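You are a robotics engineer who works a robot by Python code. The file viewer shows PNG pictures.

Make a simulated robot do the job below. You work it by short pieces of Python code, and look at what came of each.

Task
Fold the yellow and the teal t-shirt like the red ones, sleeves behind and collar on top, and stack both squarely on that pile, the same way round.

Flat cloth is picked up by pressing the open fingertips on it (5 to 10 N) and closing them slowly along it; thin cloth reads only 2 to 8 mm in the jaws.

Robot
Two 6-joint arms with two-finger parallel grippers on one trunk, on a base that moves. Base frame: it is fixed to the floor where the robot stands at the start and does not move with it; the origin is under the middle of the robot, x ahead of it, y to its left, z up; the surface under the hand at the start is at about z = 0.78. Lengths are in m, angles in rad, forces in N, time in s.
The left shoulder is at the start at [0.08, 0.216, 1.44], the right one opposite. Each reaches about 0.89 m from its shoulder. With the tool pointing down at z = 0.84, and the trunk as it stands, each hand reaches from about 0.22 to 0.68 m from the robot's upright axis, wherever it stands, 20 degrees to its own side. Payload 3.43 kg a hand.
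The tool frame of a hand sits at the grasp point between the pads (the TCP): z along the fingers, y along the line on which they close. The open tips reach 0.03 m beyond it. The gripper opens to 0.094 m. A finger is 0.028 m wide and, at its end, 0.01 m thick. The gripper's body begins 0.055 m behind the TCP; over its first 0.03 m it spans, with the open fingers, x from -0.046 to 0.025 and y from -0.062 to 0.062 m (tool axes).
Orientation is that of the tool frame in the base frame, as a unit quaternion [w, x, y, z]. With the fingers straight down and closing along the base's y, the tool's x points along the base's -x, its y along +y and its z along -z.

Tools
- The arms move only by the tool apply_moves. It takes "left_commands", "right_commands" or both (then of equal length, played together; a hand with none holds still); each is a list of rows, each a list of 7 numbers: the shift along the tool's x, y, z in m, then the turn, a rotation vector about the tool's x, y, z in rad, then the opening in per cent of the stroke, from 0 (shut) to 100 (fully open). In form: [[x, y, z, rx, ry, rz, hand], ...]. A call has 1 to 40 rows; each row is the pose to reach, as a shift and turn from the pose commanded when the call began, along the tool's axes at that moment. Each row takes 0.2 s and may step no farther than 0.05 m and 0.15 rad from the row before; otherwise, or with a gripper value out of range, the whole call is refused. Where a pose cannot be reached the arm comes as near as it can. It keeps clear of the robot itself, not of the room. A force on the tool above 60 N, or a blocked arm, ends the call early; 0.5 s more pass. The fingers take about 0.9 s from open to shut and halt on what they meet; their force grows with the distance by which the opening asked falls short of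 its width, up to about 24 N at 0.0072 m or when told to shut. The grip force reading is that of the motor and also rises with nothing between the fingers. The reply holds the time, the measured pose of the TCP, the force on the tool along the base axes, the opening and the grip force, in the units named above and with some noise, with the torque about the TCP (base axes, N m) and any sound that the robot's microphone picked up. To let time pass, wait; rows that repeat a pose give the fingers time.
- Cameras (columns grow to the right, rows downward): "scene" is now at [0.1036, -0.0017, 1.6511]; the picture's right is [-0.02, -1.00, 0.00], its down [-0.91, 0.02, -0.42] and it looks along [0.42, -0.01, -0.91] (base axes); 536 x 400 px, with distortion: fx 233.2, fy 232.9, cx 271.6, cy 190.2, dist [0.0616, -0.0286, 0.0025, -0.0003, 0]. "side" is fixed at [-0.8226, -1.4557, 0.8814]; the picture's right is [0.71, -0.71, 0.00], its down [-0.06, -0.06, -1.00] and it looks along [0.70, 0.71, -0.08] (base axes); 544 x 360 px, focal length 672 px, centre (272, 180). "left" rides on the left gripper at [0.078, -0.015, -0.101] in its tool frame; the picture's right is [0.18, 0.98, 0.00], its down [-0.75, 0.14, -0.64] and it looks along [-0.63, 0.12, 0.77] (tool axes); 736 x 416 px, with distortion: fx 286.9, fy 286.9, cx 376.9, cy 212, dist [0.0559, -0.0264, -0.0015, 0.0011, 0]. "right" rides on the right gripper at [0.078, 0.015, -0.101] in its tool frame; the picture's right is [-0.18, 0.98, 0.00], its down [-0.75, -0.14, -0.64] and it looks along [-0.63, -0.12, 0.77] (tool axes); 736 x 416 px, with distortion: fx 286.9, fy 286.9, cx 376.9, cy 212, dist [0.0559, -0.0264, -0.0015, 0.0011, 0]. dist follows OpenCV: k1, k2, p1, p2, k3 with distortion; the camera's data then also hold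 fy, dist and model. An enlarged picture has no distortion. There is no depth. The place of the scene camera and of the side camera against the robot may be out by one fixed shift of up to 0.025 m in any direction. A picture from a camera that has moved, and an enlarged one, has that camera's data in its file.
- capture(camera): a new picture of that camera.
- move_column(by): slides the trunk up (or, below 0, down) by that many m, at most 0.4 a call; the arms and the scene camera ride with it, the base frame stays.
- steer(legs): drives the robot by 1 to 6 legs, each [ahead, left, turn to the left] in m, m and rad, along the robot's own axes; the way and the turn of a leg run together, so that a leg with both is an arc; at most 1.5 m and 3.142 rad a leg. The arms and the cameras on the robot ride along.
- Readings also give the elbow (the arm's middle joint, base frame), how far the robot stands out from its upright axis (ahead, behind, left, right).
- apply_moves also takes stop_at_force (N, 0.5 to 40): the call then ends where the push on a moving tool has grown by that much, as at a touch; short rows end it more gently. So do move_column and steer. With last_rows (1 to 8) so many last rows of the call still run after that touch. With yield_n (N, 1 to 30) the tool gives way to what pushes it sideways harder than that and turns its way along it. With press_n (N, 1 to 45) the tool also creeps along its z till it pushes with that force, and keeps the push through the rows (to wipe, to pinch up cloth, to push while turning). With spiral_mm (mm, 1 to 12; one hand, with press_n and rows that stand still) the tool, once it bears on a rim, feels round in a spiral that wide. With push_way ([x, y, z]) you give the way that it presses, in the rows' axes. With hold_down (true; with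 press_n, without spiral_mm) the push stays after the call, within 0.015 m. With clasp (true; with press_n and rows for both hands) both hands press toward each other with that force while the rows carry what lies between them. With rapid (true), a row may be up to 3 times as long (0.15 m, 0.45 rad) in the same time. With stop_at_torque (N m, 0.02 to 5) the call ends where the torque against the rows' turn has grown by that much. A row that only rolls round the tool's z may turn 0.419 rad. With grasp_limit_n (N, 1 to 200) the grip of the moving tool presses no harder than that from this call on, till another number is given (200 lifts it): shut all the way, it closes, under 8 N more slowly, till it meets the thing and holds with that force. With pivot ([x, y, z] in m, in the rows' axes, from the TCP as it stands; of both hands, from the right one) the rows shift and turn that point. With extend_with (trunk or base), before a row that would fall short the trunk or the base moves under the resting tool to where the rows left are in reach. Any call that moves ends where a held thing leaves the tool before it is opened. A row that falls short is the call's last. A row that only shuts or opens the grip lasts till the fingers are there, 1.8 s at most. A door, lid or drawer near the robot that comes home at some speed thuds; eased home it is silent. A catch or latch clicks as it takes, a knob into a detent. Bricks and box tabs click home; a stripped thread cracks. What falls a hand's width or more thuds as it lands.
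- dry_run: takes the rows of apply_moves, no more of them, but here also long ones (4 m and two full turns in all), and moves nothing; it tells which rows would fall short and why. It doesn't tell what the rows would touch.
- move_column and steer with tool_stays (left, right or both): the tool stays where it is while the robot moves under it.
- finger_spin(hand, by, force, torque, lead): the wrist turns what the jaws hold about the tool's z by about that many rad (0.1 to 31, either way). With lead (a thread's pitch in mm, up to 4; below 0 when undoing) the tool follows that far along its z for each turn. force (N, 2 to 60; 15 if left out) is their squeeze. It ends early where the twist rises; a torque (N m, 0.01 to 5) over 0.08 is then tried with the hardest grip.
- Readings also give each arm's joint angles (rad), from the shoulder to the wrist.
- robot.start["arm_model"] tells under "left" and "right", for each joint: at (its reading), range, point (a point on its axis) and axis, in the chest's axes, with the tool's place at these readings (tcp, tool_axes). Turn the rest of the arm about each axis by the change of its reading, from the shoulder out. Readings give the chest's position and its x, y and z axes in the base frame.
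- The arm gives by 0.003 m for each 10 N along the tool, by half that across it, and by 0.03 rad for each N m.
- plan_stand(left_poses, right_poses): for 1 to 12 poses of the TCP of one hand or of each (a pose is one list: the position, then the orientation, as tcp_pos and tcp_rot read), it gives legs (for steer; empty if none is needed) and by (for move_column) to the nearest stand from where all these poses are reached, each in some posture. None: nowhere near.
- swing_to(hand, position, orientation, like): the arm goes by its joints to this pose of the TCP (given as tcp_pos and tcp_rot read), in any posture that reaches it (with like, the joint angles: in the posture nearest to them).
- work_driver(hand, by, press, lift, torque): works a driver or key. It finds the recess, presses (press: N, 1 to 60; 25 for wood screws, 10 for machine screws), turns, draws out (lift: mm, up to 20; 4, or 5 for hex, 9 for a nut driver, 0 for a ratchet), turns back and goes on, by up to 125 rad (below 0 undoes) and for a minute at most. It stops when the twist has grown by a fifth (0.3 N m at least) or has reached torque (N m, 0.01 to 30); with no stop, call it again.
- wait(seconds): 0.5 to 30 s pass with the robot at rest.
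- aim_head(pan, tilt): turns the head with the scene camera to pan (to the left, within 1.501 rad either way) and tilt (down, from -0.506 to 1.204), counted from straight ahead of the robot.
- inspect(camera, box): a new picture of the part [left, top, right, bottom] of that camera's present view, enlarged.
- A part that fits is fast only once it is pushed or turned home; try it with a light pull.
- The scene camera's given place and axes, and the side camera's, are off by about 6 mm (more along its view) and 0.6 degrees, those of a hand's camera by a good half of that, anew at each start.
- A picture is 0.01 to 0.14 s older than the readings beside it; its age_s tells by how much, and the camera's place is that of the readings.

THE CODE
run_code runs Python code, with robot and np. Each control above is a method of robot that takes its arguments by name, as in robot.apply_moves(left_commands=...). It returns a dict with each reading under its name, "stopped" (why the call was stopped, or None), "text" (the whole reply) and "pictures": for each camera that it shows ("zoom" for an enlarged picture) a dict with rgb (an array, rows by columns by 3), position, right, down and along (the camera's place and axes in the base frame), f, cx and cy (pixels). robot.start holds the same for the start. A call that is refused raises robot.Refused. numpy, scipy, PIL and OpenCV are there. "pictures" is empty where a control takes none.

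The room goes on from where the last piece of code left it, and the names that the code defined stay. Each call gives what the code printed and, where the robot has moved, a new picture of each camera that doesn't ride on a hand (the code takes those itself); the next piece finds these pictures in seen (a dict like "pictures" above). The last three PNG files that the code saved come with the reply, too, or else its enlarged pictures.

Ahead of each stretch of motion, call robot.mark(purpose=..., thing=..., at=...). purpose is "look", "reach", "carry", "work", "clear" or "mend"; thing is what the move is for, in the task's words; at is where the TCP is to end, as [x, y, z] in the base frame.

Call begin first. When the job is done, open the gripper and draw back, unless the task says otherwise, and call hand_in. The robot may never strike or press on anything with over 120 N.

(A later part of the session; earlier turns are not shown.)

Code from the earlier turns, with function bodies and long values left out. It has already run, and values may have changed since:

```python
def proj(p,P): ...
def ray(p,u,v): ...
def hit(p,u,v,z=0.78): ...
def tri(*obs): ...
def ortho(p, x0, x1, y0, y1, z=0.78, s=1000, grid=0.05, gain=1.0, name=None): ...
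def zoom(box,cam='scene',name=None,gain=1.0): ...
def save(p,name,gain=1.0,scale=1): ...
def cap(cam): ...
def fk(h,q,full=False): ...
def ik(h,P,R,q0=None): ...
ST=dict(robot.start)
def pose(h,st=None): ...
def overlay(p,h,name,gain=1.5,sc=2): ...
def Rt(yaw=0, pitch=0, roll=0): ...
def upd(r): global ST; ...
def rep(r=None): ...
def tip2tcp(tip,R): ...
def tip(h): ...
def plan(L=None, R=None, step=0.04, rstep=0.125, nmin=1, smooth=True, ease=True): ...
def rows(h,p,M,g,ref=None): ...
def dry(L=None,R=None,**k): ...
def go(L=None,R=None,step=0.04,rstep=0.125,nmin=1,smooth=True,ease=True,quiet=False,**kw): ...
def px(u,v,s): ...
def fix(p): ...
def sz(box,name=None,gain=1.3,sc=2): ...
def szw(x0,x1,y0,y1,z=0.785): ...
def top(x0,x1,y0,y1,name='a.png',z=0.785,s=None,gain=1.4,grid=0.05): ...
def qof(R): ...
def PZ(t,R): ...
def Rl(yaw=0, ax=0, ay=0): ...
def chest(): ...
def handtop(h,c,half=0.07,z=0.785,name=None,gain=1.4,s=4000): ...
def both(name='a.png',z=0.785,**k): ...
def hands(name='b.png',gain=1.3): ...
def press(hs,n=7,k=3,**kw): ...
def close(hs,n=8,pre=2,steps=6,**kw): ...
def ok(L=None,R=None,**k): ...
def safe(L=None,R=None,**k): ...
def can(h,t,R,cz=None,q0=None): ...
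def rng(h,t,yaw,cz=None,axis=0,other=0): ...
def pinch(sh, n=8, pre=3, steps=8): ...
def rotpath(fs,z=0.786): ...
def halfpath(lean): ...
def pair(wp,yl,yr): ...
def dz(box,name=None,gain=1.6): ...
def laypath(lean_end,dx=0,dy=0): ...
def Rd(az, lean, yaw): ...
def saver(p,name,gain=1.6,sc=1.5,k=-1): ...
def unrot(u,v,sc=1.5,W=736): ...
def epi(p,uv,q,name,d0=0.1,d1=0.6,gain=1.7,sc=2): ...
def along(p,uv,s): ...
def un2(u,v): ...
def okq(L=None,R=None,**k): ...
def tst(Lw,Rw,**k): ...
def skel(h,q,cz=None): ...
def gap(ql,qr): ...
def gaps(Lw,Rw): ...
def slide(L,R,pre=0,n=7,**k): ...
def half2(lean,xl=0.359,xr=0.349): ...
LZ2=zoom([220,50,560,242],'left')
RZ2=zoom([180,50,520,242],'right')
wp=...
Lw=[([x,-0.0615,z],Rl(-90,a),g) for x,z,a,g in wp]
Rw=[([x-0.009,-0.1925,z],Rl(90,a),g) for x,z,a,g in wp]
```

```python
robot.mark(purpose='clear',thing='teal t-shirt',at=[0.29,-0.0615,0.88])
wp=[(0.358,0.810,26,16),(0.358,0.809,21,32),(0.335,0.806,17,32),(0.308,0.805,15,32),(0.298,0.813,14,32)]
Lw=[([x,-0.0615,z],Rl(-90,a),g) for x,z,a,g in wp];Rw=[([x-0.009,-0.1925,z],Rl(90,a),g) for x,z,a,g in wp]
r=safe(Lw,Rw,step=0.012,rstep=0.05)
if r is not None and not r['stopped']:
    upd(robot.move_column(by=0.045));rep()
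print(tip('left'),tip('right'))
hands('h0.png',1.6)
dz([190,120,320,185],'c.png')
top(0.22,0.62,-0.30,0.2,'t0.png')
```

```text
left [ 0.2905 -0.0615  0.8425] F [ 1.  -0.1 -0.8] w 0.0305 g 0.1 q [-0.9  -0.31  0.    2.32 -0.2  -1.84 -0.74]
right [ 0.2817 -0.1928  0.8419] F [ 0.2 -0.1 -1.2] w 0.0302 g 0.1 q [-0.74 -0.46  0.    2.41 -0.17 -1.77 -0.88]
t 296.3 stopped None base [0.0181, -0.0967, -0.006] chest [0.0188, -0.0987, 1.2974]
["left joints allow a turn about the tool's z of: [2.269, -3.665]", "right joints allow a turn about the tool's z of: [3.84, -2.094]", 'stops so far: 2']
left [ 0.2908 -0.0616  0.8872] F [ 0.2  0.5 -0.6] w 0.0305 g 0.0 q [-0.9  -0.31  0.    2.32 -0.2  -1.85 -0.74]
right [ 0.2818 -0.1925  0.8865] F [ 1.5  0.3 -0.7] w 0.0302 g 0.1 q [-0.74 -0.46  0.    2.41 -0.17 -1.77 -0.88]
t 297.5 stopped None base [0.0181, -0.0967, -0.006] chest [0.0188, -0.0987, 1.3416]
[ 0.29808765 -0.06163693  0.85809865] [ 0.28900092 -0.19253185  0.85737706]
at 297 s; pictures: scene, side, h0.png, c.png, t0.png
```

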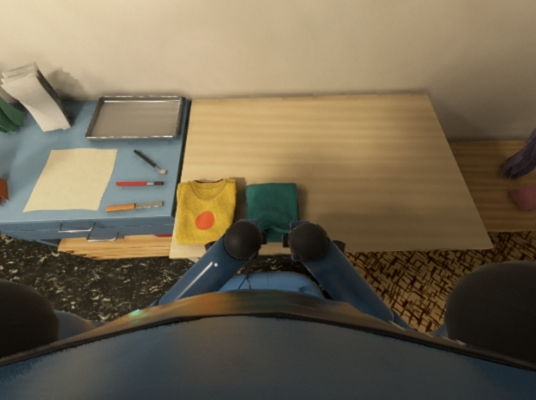

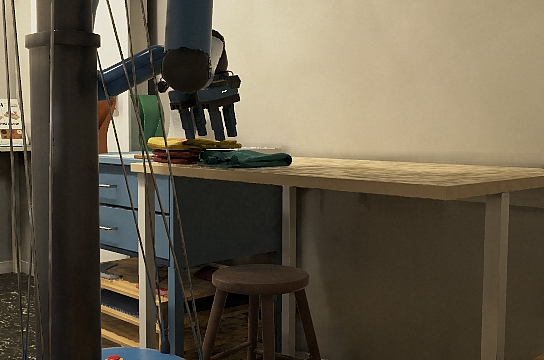

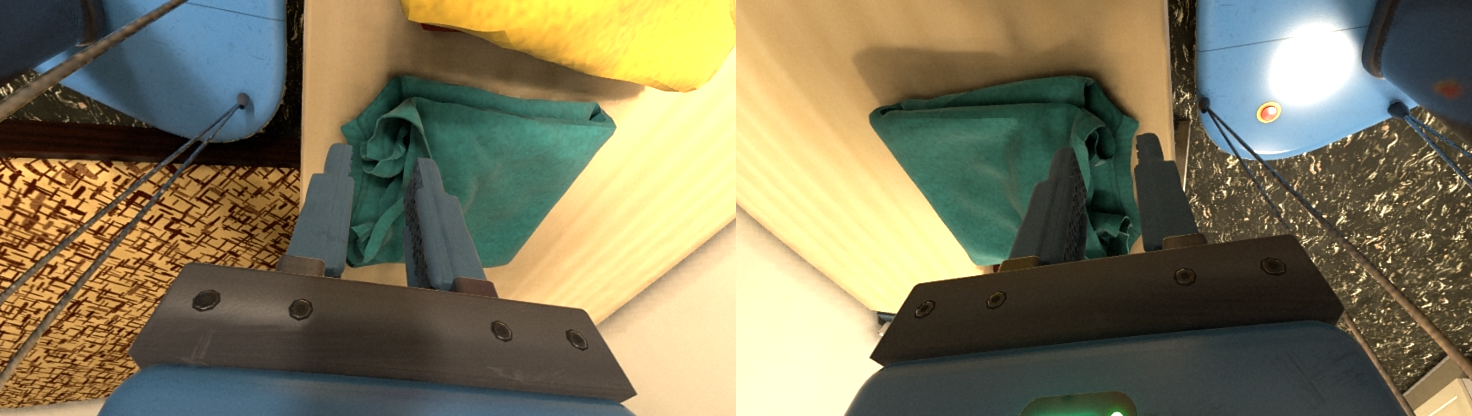

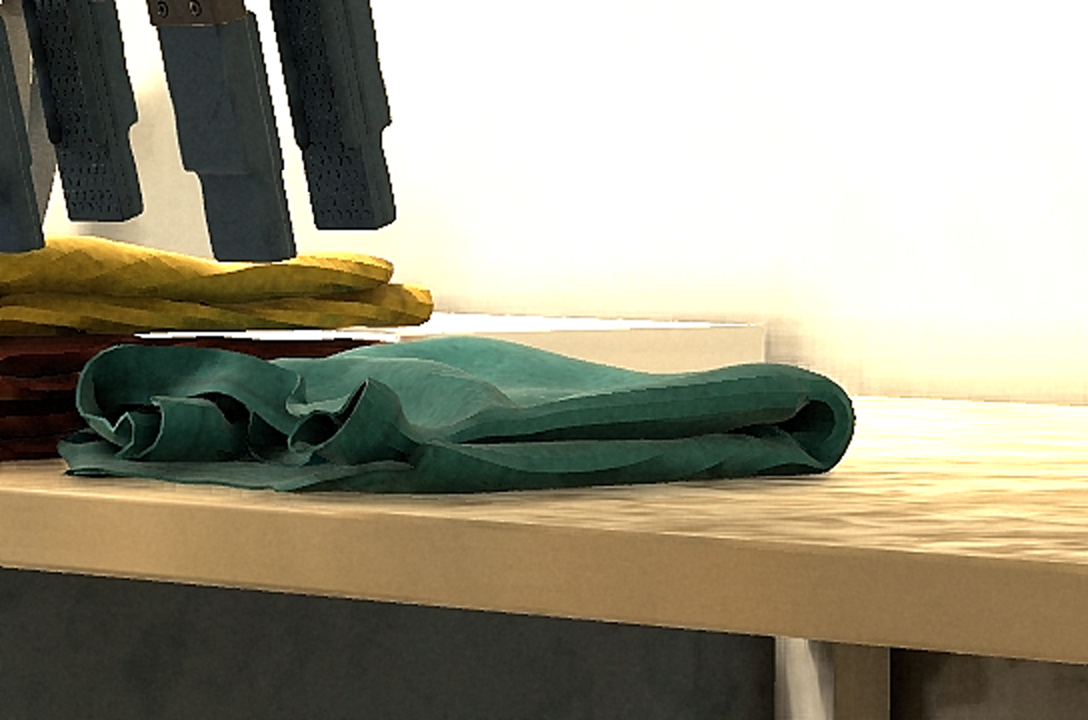

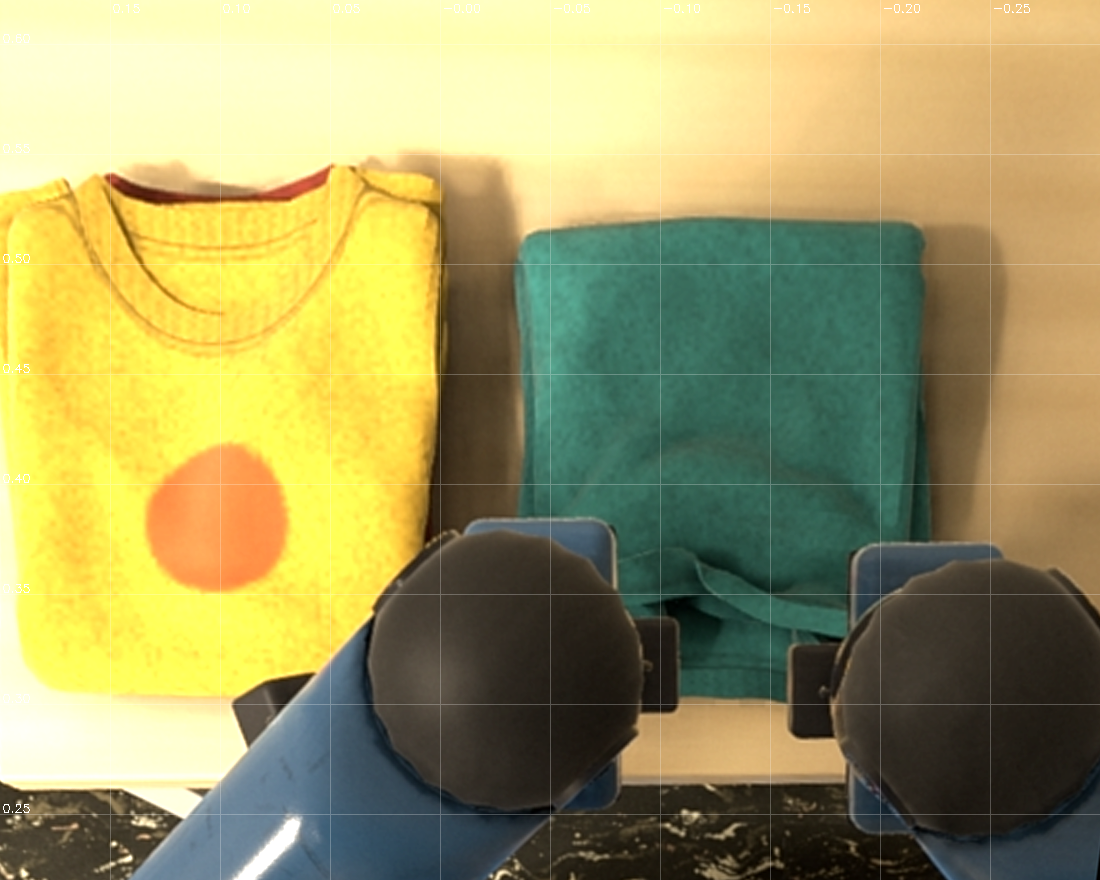

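```python
LZ2=zoom([260,60,620,264],'left');saver(LZ2,'a.png',1.9,1.5,2)
RZ2=zoom([130,60,490,264],'right');saver(RZ2,'b.png',2.0,1.5,2)
dz([192,143,252,172],'c.png',2.2)
```

```text
at 297 s; pictures: a.png, b.png, c.png
```

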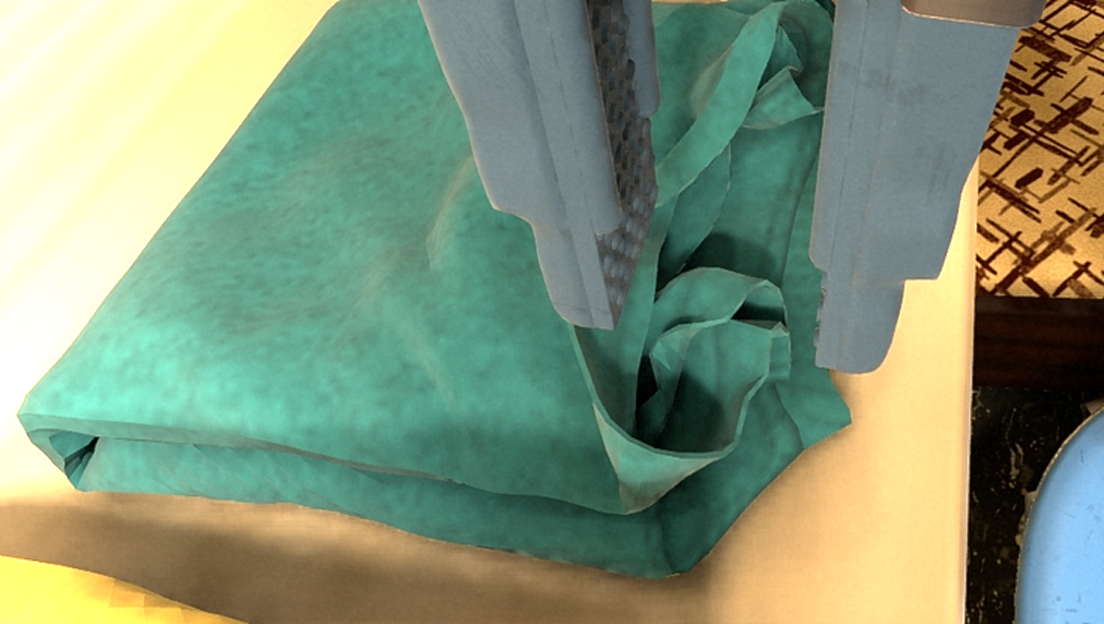

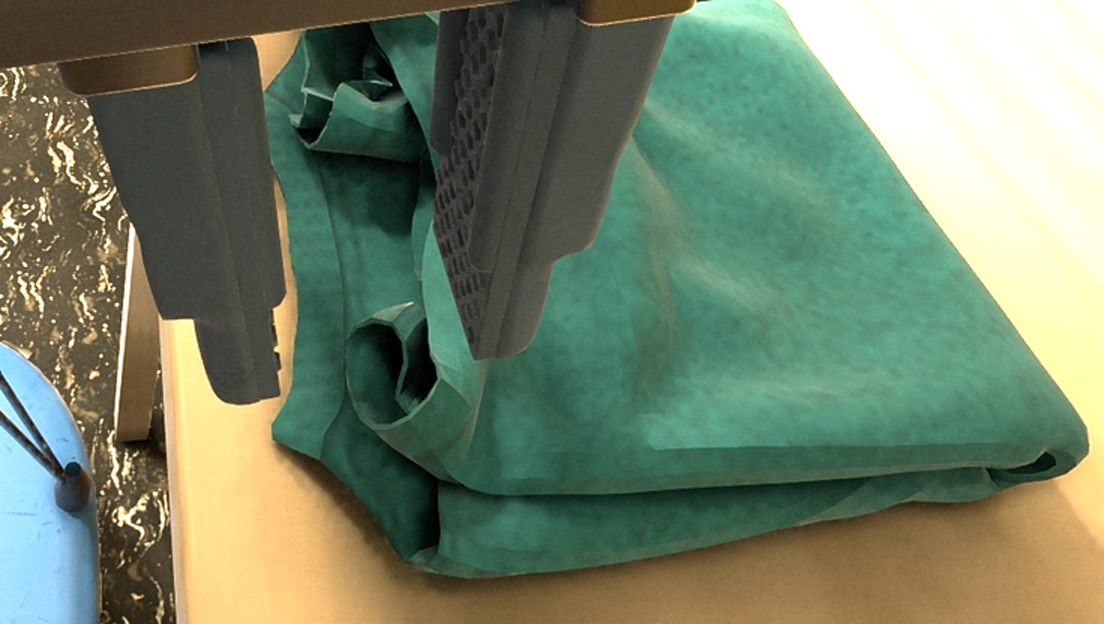

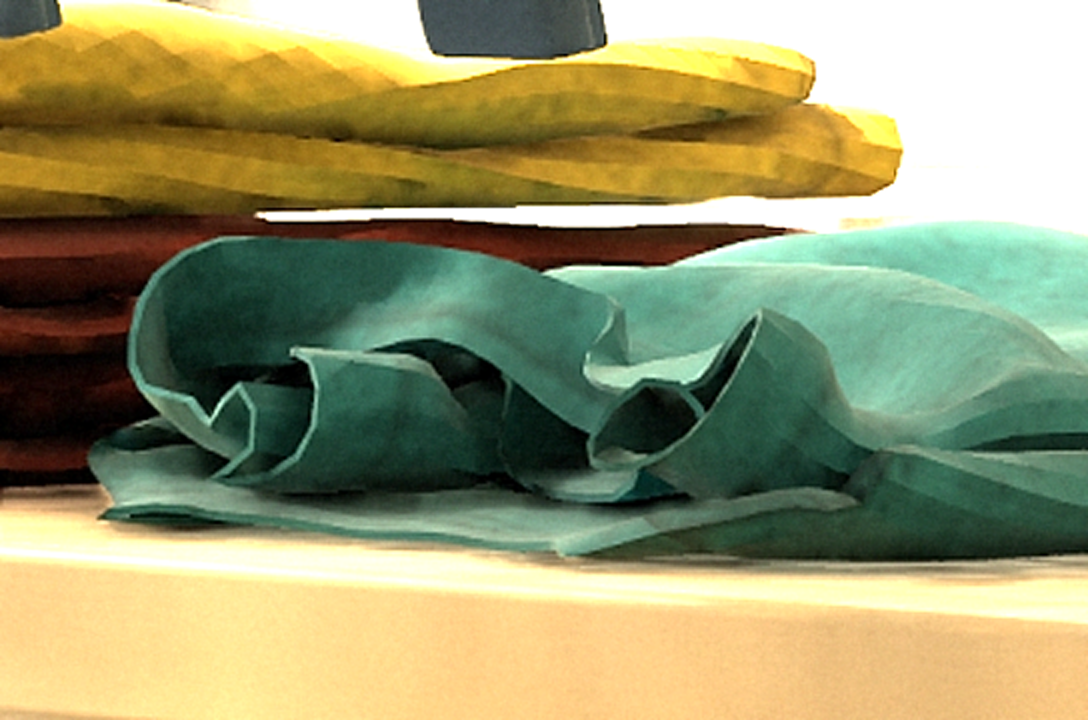

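```python
robot.mark(purpose='reach',thing='teal t-shirt',at=[0.509,-0.0665,0.85])
Lw=[([0.40,-0.064,0.865],Rl(-90,7),40),([0.485,-0.0665,0.85],Rl(-90,-3),45),([0.505,-0.0665,0.822],Rl(-90,-7),45)]
Rw=[([0.397,-0.191,0.865],Rl(90,7),40),([0.487,-0.189,0.85],Rl(90,-3),45),([0.508,-0.1885,0.822],Rl(90,-7),45)]
gaps(Lw,Rw)
safe(Lw,Rw,step=0.03)
print(tip('left'),tip('right'))
handtop('left',(0.48,-0.08),half=0.07,z=0.797,name='a.png',gain=1.8)
handtop('right',(0.48,-0.17),half=0.07,z=0.797,name='b.png',gain=1.8)
top(0.22,0.62,-0.30,0.2,'t0.png')
```

```text
[0.4, -0.064, 0.865] [0.397, -0.191, 0.865] (np.float64(0.127), np.float64(2.9), np.float64(2.9)) 0.0 0.0
[0.485, -0.0665, 0.85] [0.487, -0.189, 0.85] (np.float64(0.123), np.float64(3.9), np.float64(3.9)) 0.0 0.002
[0.505, -0.0665, 0.822] [0.508, -0.1885, 0.822] (np.float64(0.122), np.float64(2.9), np.float64(2.9)) 0.0 0.0
left [ 0.5085 -0.0665  0.8518] F [0.7 0.7 0.3] w 0.0425 g 0.1 q [-0.39  0.34  0.    1.49  0.06 -1.94 -1.16]
right [ 0.5116 -0.1895  0.8527] F [-0.7  1.   1.5] w 0.0432 g 0.1 q [-0.28  0.29  0.    1.55  0.04 -1.96 -1.28]
t 300.0 stopped None base [0.018, -0.0967, -0.006] chest [0.0189, -0.0987, 1.3416]
["left joints allow a turn about the tool's z of: [1.745, -4.014]", "right joints allow a turn about the tool's z of: [4.189, -1.571]", 'stops so far: 2']
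[ 0.50473038 -0.06662439  0.82203804] [ 0.50795912 -0.18949484  0.82292175]
at 300 s; pictures: scene, side, a.png, b.png, t0.png
```

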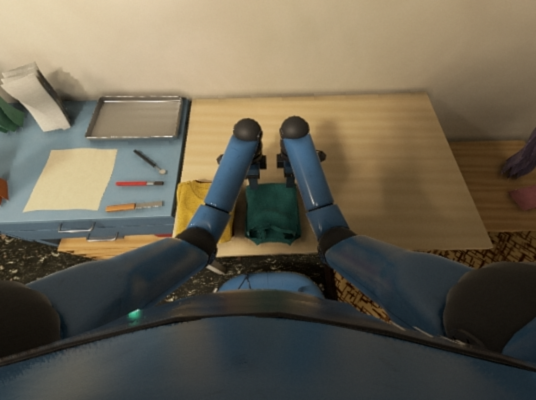

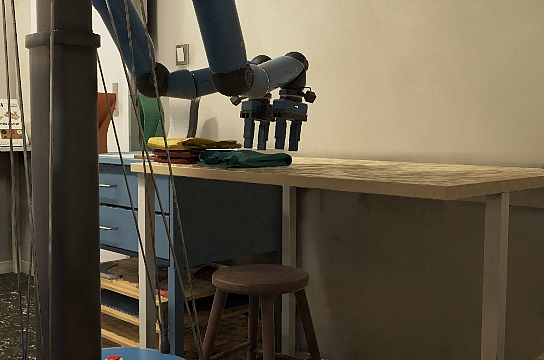

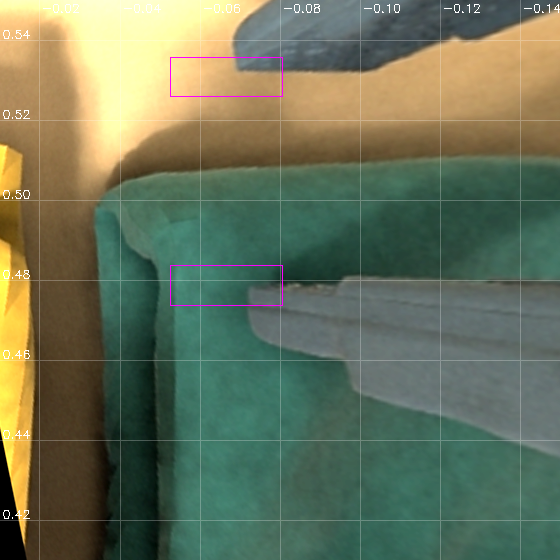

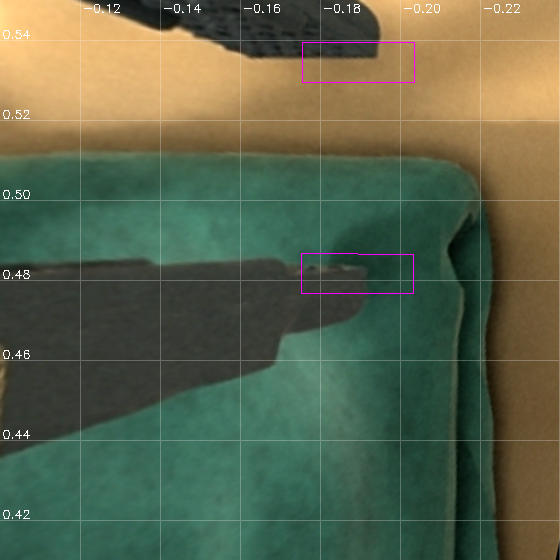

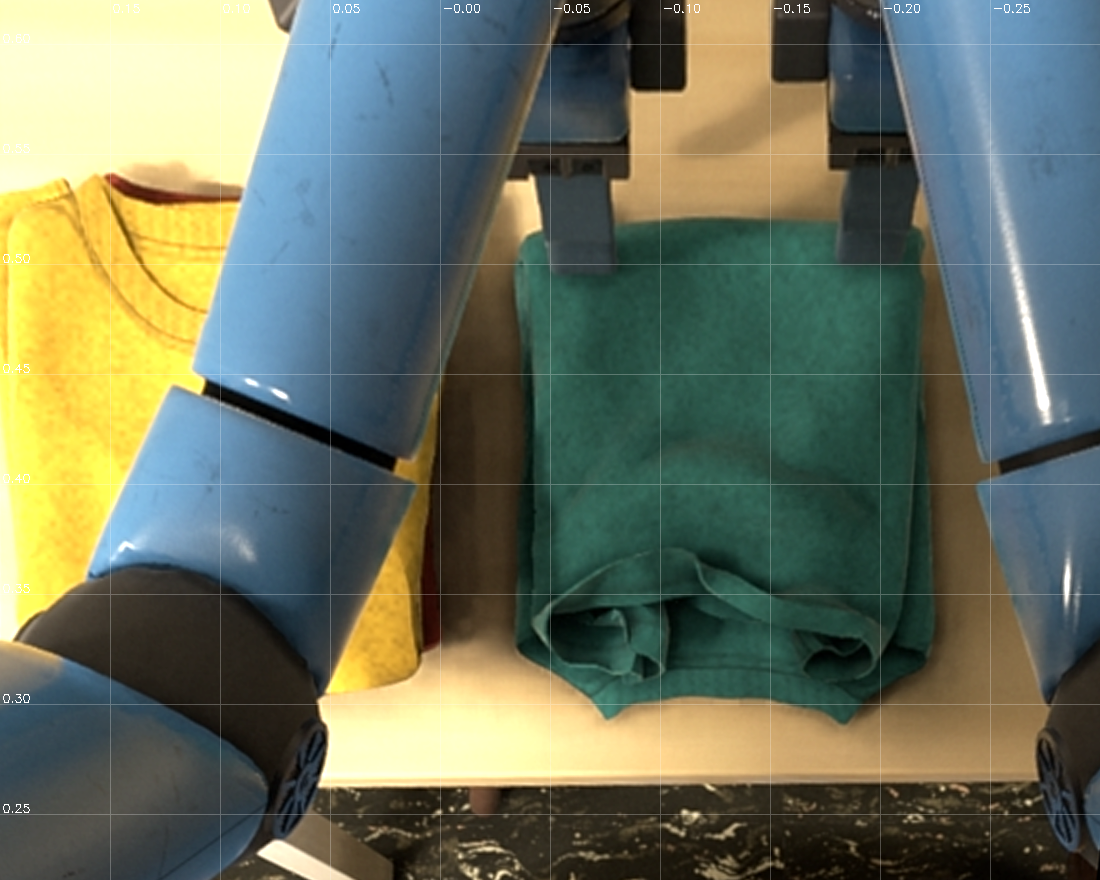

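```python
robot.mark(purpose='reach',thing='teal t-shirt',at=[0.496,-0.0665,0.816])
safe([([0.5045,-0.0665,0.7875],Rl(-90,-7),45)],[([0.5075,-0.1885,0.7875],Rl(90,-7),45)],step=0.012,nmin=4)
print(tip('left'),tip('right'))
pinch({'left':[-0.012,0],'right':[-0.012,0]},n=6,pre=3)
print(tip('left'),tip('right'))
LZ2=zoom([220,50,560,242],'left');saver(LZ2,'a.png',1.8,1.5,2)
RZ2=zoom([180,50,520,242],'right');saver(RZ2,'b.png',1.9,1.5,2)
top(0.22,0.62,-0.30,0.2,'t0.png')
```

```text
left [ 0.5085 -0.0665  0.8185] F [ 0.5 -0.8  3.3] w 0.0427 g 0.5 q [-0.4   0.33  0.    1.4   0.04 -1.83 -1.15]
right [ 0.5113 -0.1887  0.8181] F [0.1 1.  3.3] w 0.0432 g 0.3 q [-0.28  0.28  0.    1.46  0.04 -1.86 -1.28]
t 301.1 stopped None base [0.0181, -0.0967, -0.006] chest [0.0185, -0.0988, 1.3417]
["left joints allow a turn about the tool's z of: [1.745, -4.014]", "right joints allow a turn about the tool's z of: [4.189, -1.571]", 'stops so far: 2']
[ 0.50494015 -0.06634312  0.78871237] [ 0.50765912 -0.18869484  0.78832175]
left [ 0.4974 -0.0664  0.8197] F [ 2.4 -0.4  6. ] w 0.0086 g 16.3 q [-0.41  0.3   0.    1.44  0.05 -1.85 -1.15]
right [ 0.4998 -0.1875  0.8197] F [2.1 1.7 5.6] w 0.0077 g 12.5 q [-0.29  0.25  0.    1.51  0.04 -1.87 -1.27]
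t 304.0 stopped None base [0.0181, -0.0967, -0.006] chest [0.0182, -0.0985, 1.3416]
[ 0.49396936 -0.06635765  0.78989683] [ 0.49636936 -0.18745765  0.78989683]
at 304 s; pictures: scene, side, a.png, b.png, t0.png
```

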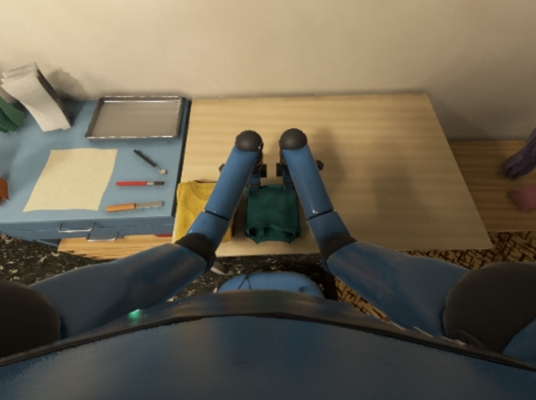

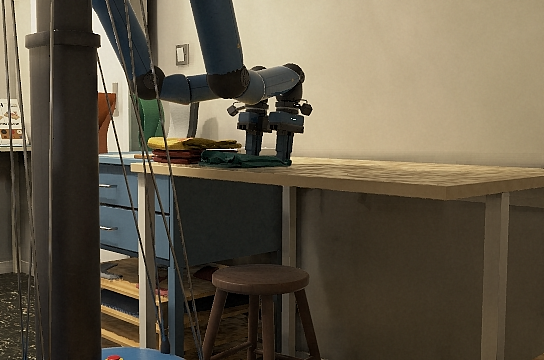

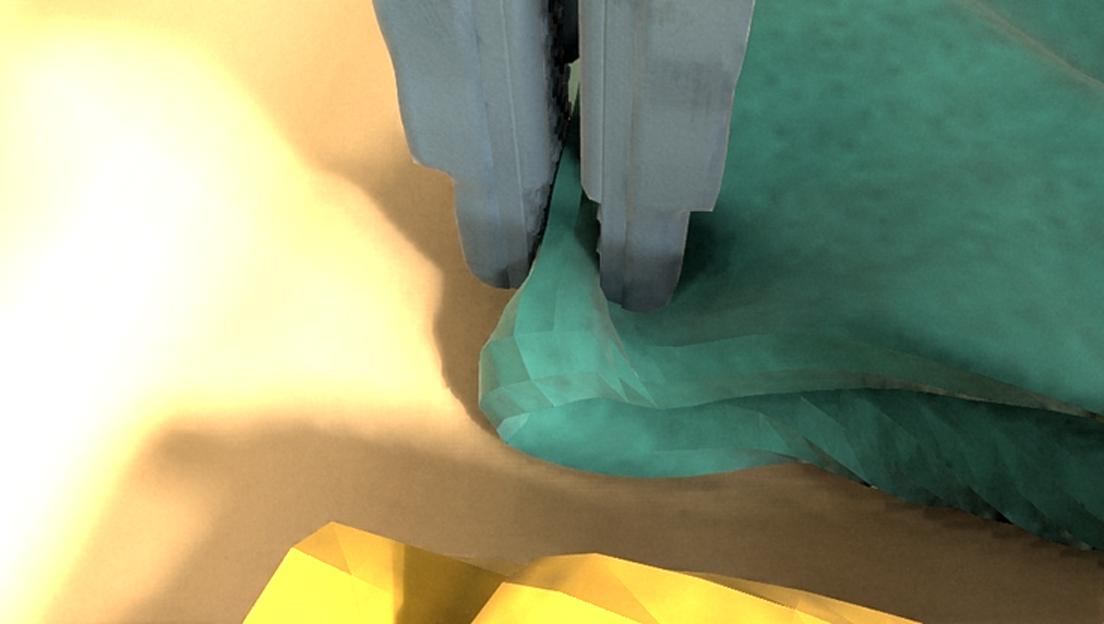

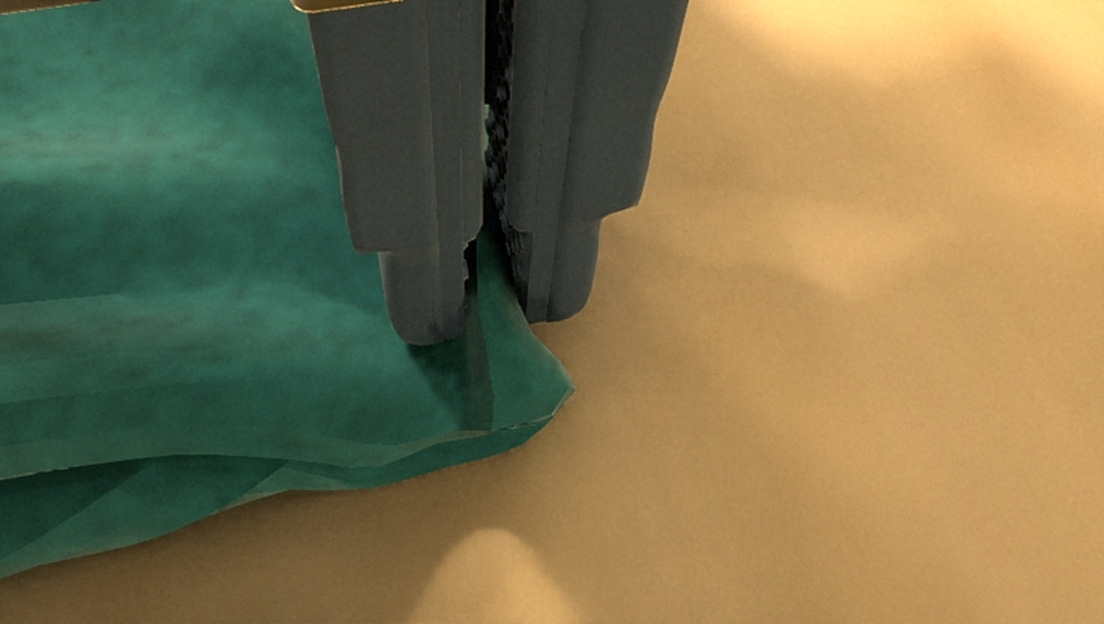

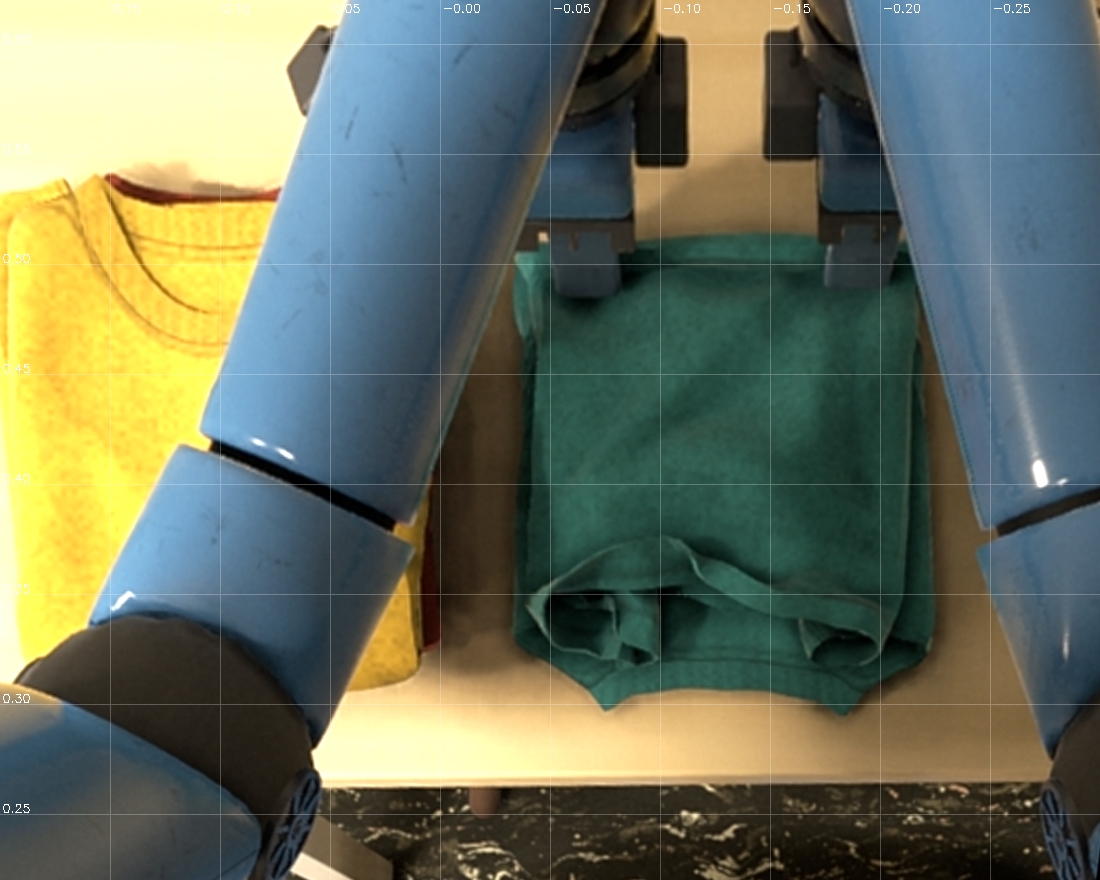

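```python
yl,yr=-0.0665,-0.1880
Lw,Rw=pair([(0.473,0.83,3,0),(0.452,0.92,22,0),(0.46,1.01,35,0),(0.485,1.085,42,0)],yl,yr)
gaps(Lw,Rw);tst(Lw,Rw,step=0.03)
# laying path, as seen from the present stand (base will go 0.09 back and 0.133 left)
lay=[(0.575,1.085,42),(0.577,1.035,42),(0.53,1.03,42),(0.48,1.018,42),(0.445,0.995,42),(0.40,0.982,42),(0.36,0.938,44),(0.338,0.895,46),(0.33,0.873,46)]
L2,R2=pair([(x+0.09,z,a,0) for x,z,a in lay],0.086+0.061-0.133,0.086-0.061-0.133)
ql=ST['left_joint angles'];qr=ST['right_joint angles']
for a,b in zip(L2,R2):
    ql,el=can('left',np.array(a[0]),a[1],q0=ql);qr,er=can('right',np.array(b[0]),b[1],q0=qr);print(np.round(a[0],3),np.round(ql,2),round(el,3),np.round(qr,2),round(er,3))
```

```text
[0.473, -0.0665, 0.83] [0.473, -0.188, 0.83] (np.float64(0.121), np.float64(2.9), np.float64(2.9)) 0.0 0.0
[0.452, -0.0665, 0.92] [0.452, -0.188, 0.92] (np.float64(0.121), np.float64(2.9), np.float64(2.9)) 0.0 0.0
[0.46, -0.0665, 1.01] [0.46, -0.188, 1.01] (np.float64(0.121), np.float64(2.9), np.float64(2.9)) 0.0 0.0
[0.485, -0.0665, 1.085] [0.485, -0.188, 1.085] (np.float64(0.121), np.float64(2.9), np.float64(2.9)) 0.0 0.0
11 every row is in reach

[0.665 0.014 1.085] [-0.24  0.46  0.    2.01 -0.17 -1.75 -1.42] 0.0 [-0.47  0.54  0.    1.86 -0.31 -1.72 -1.26] 0.0
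[0.667 0.014 1.035] [-0.24  0.38  0.    1.95 -0.16 -1.61 -1.39] 0.0 [-0.47  0.46  0.    1.81 -0.3  -1.59 -1.22] 0.0
[0.62  0.014 1.03 ] [-0.27  0.27  0.    2.11 -0.18 -1.66 -1.38] 0.0 [-0.52  0.36  0.    1.96 -0.34 -1.65 -1.2 ] 0.0
[0.57  0.014 1.018] [-0.31  0.13  0.    2.25 -0.21 -1.67 -1.35] 0.0 [-0.58  0.24  0.    2.1  -0.38 -1.68 -1.16] 0.0
[0.535 0.014 0.995] [-0.35  0.01  0.    2.31 -0.23 -1.62 -1.32] 0.0 [-0.64  0.13  0.    2.16 -0.41 -1.66 -1.11] 0.0
[0.49  0.014 0.982] [-0.41 -0.13  0.    2.41 -0.27 -1.59 -1.26] 0.0 [-0.72  0.03  0.    2.24 -0.46 -1.66 -1.04] 0.0
[0.45  0.014 0.938] [-0.5  -0.33  0.    2.4  -0.35 -1.38 -1.13] 0.0 [-0.83 -0.14  0.    2.24 -0.54 -1.53 -0.88] 0.0
[0.428 0.014 0.895] [-0.57 -0.45  0.    2.32 -0.43 -1.19 -0.98] 0.0 [-0.91 -0.23  0.    2.17 -0.61 -1.4  -0.73] 0.0
[0.42  0.014 0.873] [-0.59 -0.48  0.    2.27 -0.46 -1.13 -0.92] 0.0 [-0.93 -0.26  0.    2.12 -0.63 -1.35 -0.66] 0.0
at 304 s; pictures: scene, side
```

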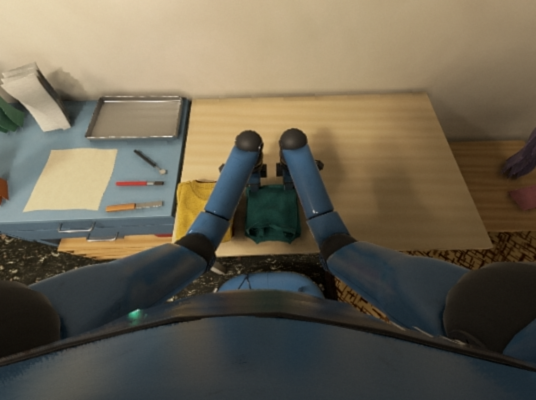

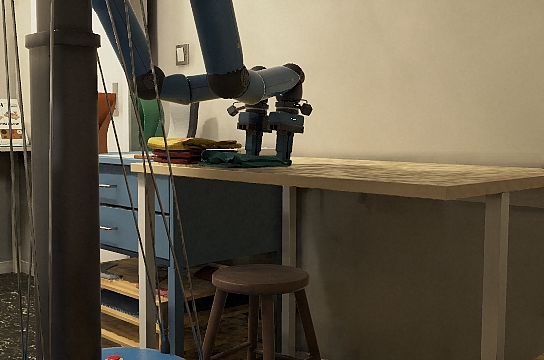

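```python
robot.mark(purpose='carry',thing='teal t-shirt',at=[0.465,-0.0665,1.107])
go(Lw,Rw,step=0.022)
print(tip('left'),tip('right'))
dz([170,20,340,190],'c.png',1.8)
hands('h0.png',1.6)
sz([215,130,330,240],'a.png',1.8)
```

```text
left [ 0.4649 -0.0671  1.1045] F [ 0.3  0.6 -2.1] w 0.0072 g 12.4 q [-0.67  0.21  0.    2.44 -0.48 -2.   -1.24]
right [ 0.4659 -0.1887  1.1049] F [-1.3  2.5  0.3] w 0.0067 g 10.8 q [-0.5   0.15  0.    2.53 -0.36 -2.   -1.34]
t 307.6 stopped None base [0.0181, -0.0967, -0.006] chest [0.0188, -0.0987, 1.3416]
["left joints allow a turn about the tool's z of: [1.745, -4.189]", "right joints allow a turn about the tool's z of: [4.189, -1.571]", 'stops so far: 2']
[ 0.48487166 -0.0671      1.08211401] [ 0.48574163 -0.18879436  1.08239887]
at 309 s; pictures: scene, side, c.png, h0.png, a.png
```

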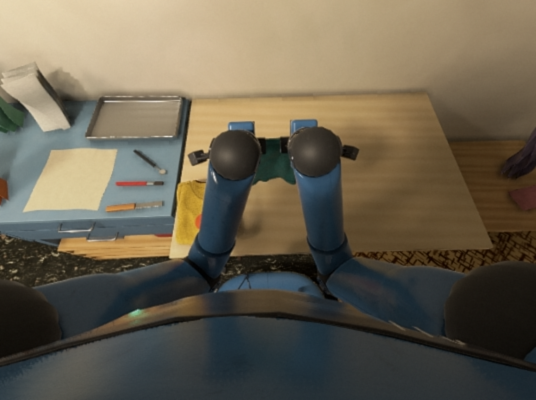

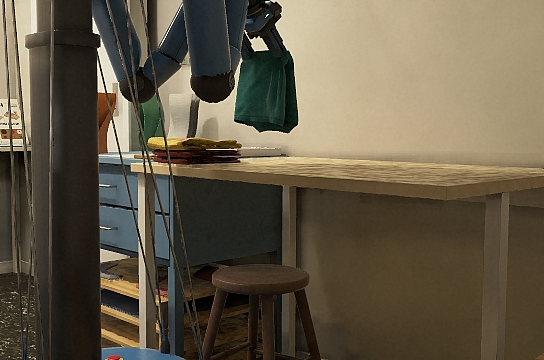

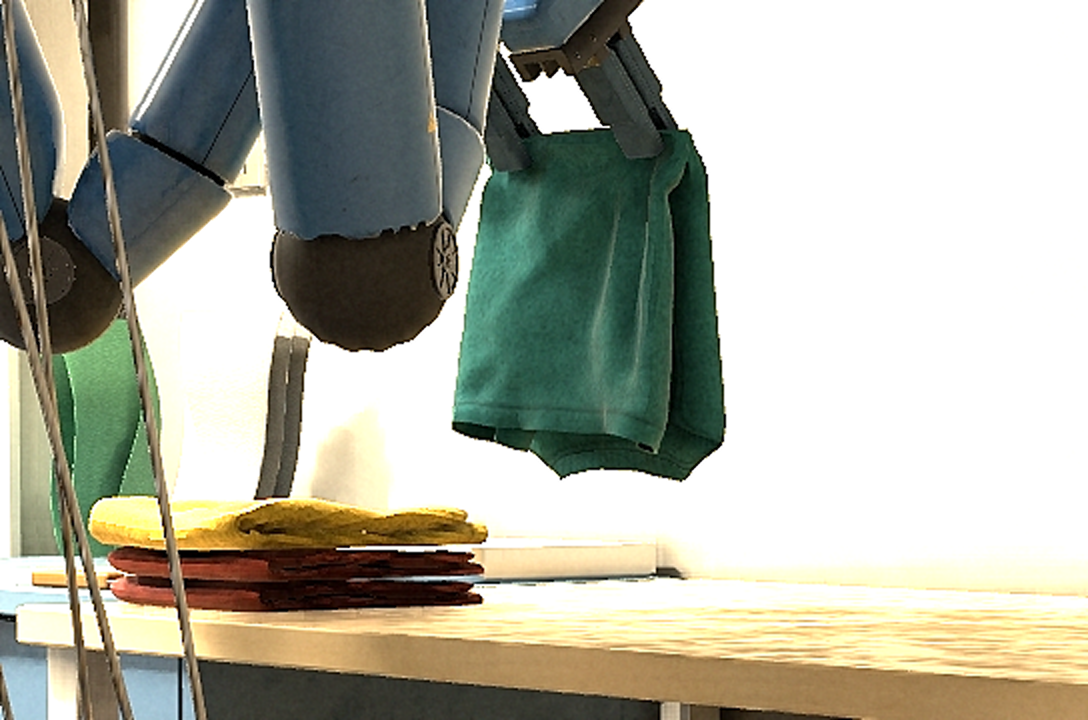

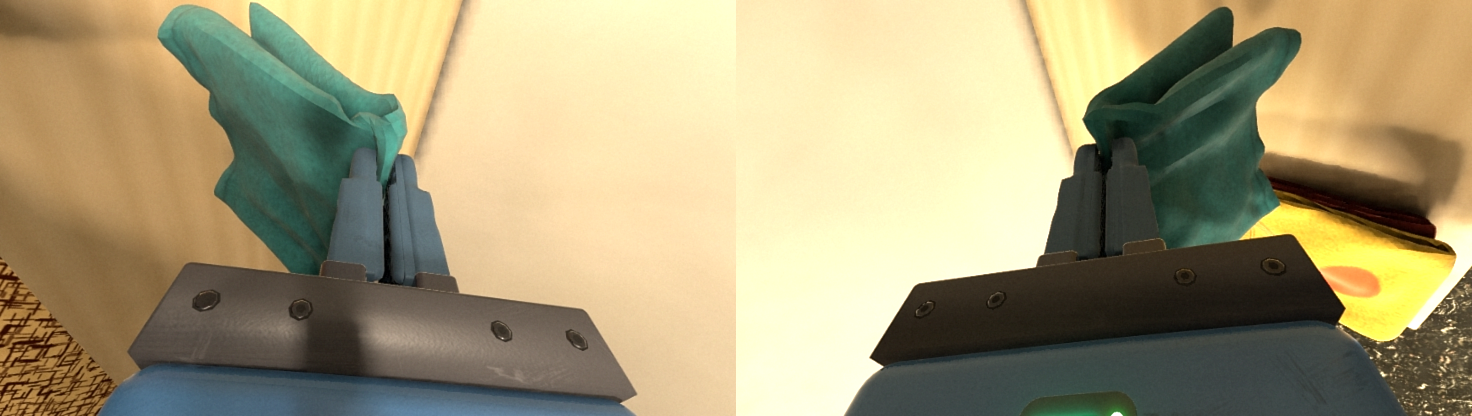

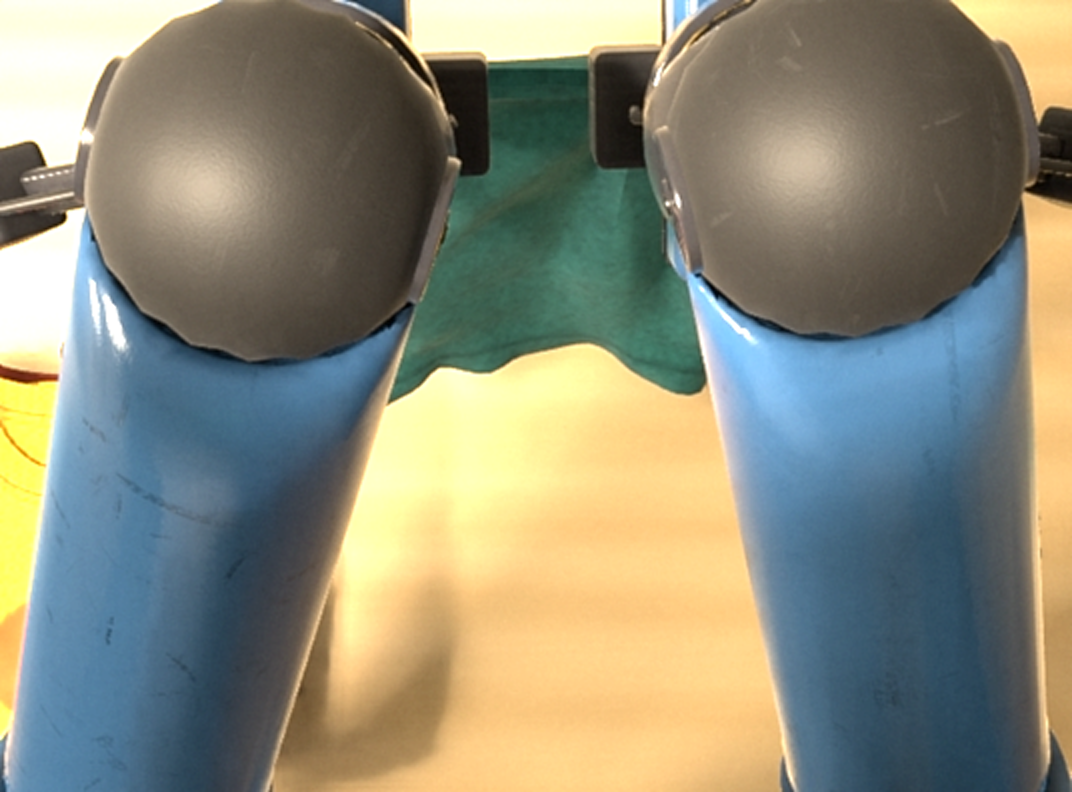

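```python
D5=dz([170,20,340,190])
def aty(p,u,v,y):
    d=ray(p,u,v);s=(y-p['position'][1])/d[1];return np.round(p['position']+s*d,3)
print('collar',aty(D5,*px(562,479,2),-0.076),aty(D5,*px(683,479,2),-0.185))
print('hem',aty(D5,*px(453,425,2),-0.04),aty(D5,*px(655,452,2),-0.205),'shoulder',aty(D5,*px(724,440,2),-0.22))
print('pile top near',aty(D5,*px(105,497,2),0.16),'mid',aty(D5,*px(280,499,2),0.0),'far',aty(D5,*px(462,510,2),0.0))
print(ST['left_elbow'],ST['right_elbow'],ST['stands out'])
robot.mark(purpose='carry',thing='teal t-shirt',at=[0.375,0.066,1.105])
r=upd(robot.steer(legs=[[-0.091,0.132,0.006]]));rep()
print(tip('left'),tip('right'))
top(0.22,0.62,-0.15,0.35,'t0.png',z=0.85)
```

```text
collar [ 0.511 -0.076  0.868] [ 0.515 -0.185  0.869]
hem [ 0.445 -0.04   0.904] [ 0.469 -0.205  0.886] shoulder [ 0.516 -0.22   0.894]
pile top near [0.306 0.16  0.856] mid [0.331 0.    0.856] far [0.489 0.    0.847]
[0.1861, 0.047, 0.995] [0.179, -0.27, 0.989] [0.48, 0.36, 0.36, 0.36]
left [0.3717 0.0731 1.1052] F [ 0.9  0.6 -1. ] w 0.0072 g 13.0 q [-0.67  0.21  0.    2.44 -0.48 -2.   -1.24]
right [ 0.3737 -0.0485  1.105 ] F [ 1.2  0.6 -0.1] w 0.0067 g 10.2 q [-0.5   0.15  0.    2.54 -0.36 -2.   -1.34]
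t 311.1 stopped None base [-0.0734, 0.039, 0.002] chest [-0.0744, 0.0388, 1.3417]
[0.39167122 0.07323968 1.08281405] [ 0.39364178 -0.04840002  1.08258761]
at 312 s; pictures: scene, side, t0.png
```

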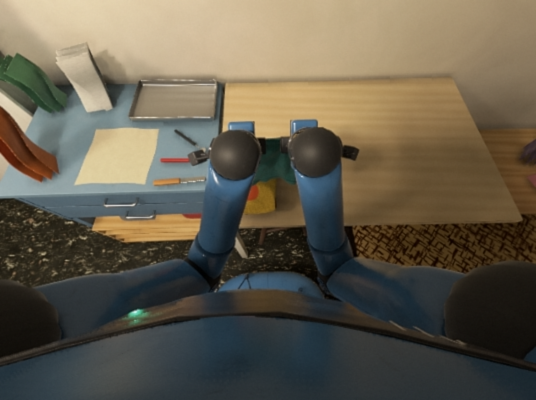

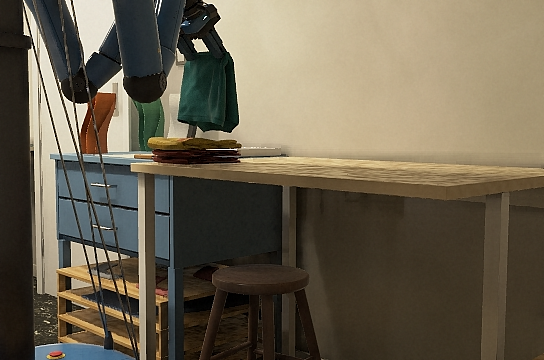

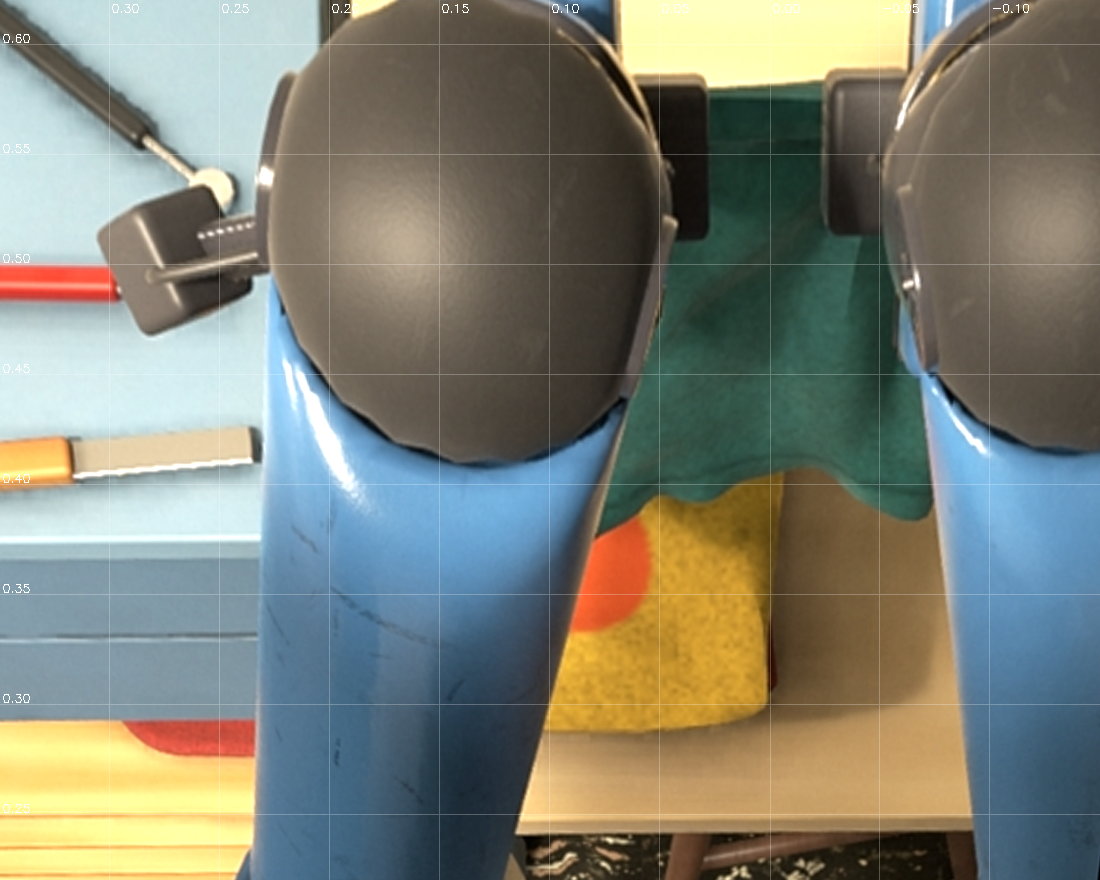

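```python
yl,yr=0.086+0.0608,0.086-0.0608
robot.mark(purpose='carry',thing='teal t-shirt',at=[0.545,0.147,1.046])
Lw=[([0.46,0.108,1.088],Rl(-90,42),0),([0.54,0.142,1.08],Rl(-90,42),0),([0.563,yl,1.055],Rl(-90,42),0),([0.565,yl,1.026],Rl(-90,42),0)]
Rw=[([x,y-0.1216,z],Rl(90,42),0) for (x,y,z),_,_ in Lw]
gaps(Lw,Rw)
print(okq(Lw,None),okq(None,Rw))
```

```text
[0.46, 0.108, 1.088] [0.46, -0.013600000000000001, 1.088] (np.float64(0.122), np.float64(2.9), np.float64(2.9)) 0.0 0.0
[0.54, 0.142, 1.08] [0.54, 0.020399999999999988, 1.08] (np.float64(0.122), np.float64(2.9), np.float64(2.9)) 0.0 0.0
[0.563, 0.14679999999999999, 1.055] [0.563, 0.025199999999999986, 1.055] (np.float64(0.122), np.float64(2.9), np.float64(2.9)) 0.0 0.0
[0.565, 0.14679999999999999, 1.026] [0.565, 0.025199999999999986, 1.026] (np.float64(0.122), np.float64(2.9), np.float64(2.9)) 0.0 0.0
(True, '') (False, 'right hand would fall short: row 4, 5, 6 (row 4: the arm would meet the other arm; short by 0.029 m and 0.0 rad; the last pose is in reach with the trunk moved ')
at 313 s; pictures: scene, side
```

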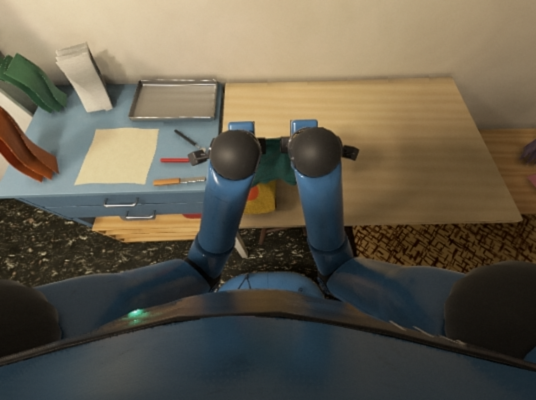

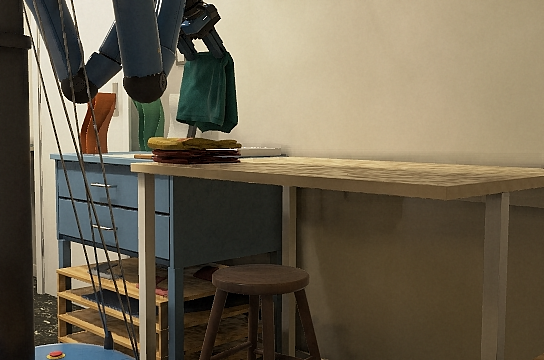

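```python
go(Lw,Rw,step=0.02)
print(tip('left'),tip('right'))
D5=dz([130,40,300,190],'c.png',1.8)
hands('h0.png',1.5)
top(0.22,0.62,-0.15,0.35,'t0.png',z=0.85)
```

```text
left [0.5448 0.1454 1.0485] F [ 1.   1.2 -1.5] w 0.0072 g 12.6 q [-0.26  0.34  0.    1.97 -0.17 -1.6  -1.38]
right [0.5461 0.0238 1.0479] F [1.6 1.2 1.8] w 0.0067 g 10.0 q [-0.46  0.42  0.    1.84 -0.3  -1.59 -1.22]
t 316.1 stopped None base [-0.0732, 0.0389, 0.002] chest [-0.0733, 0.0375, 1.3416]
["left joints allow a turn about the tool's z of: [1.571, -4.363]", "right joints allow a turn about the tool's z of: [4.189, -1.745]", 'stops so far: 2']
[0.56488262 0.14532996 1.02621361] [0.56618262 0.02387004 1.02561361]
at 317 s; pictures: scene, side, c.png, h0.png, t0.png
```

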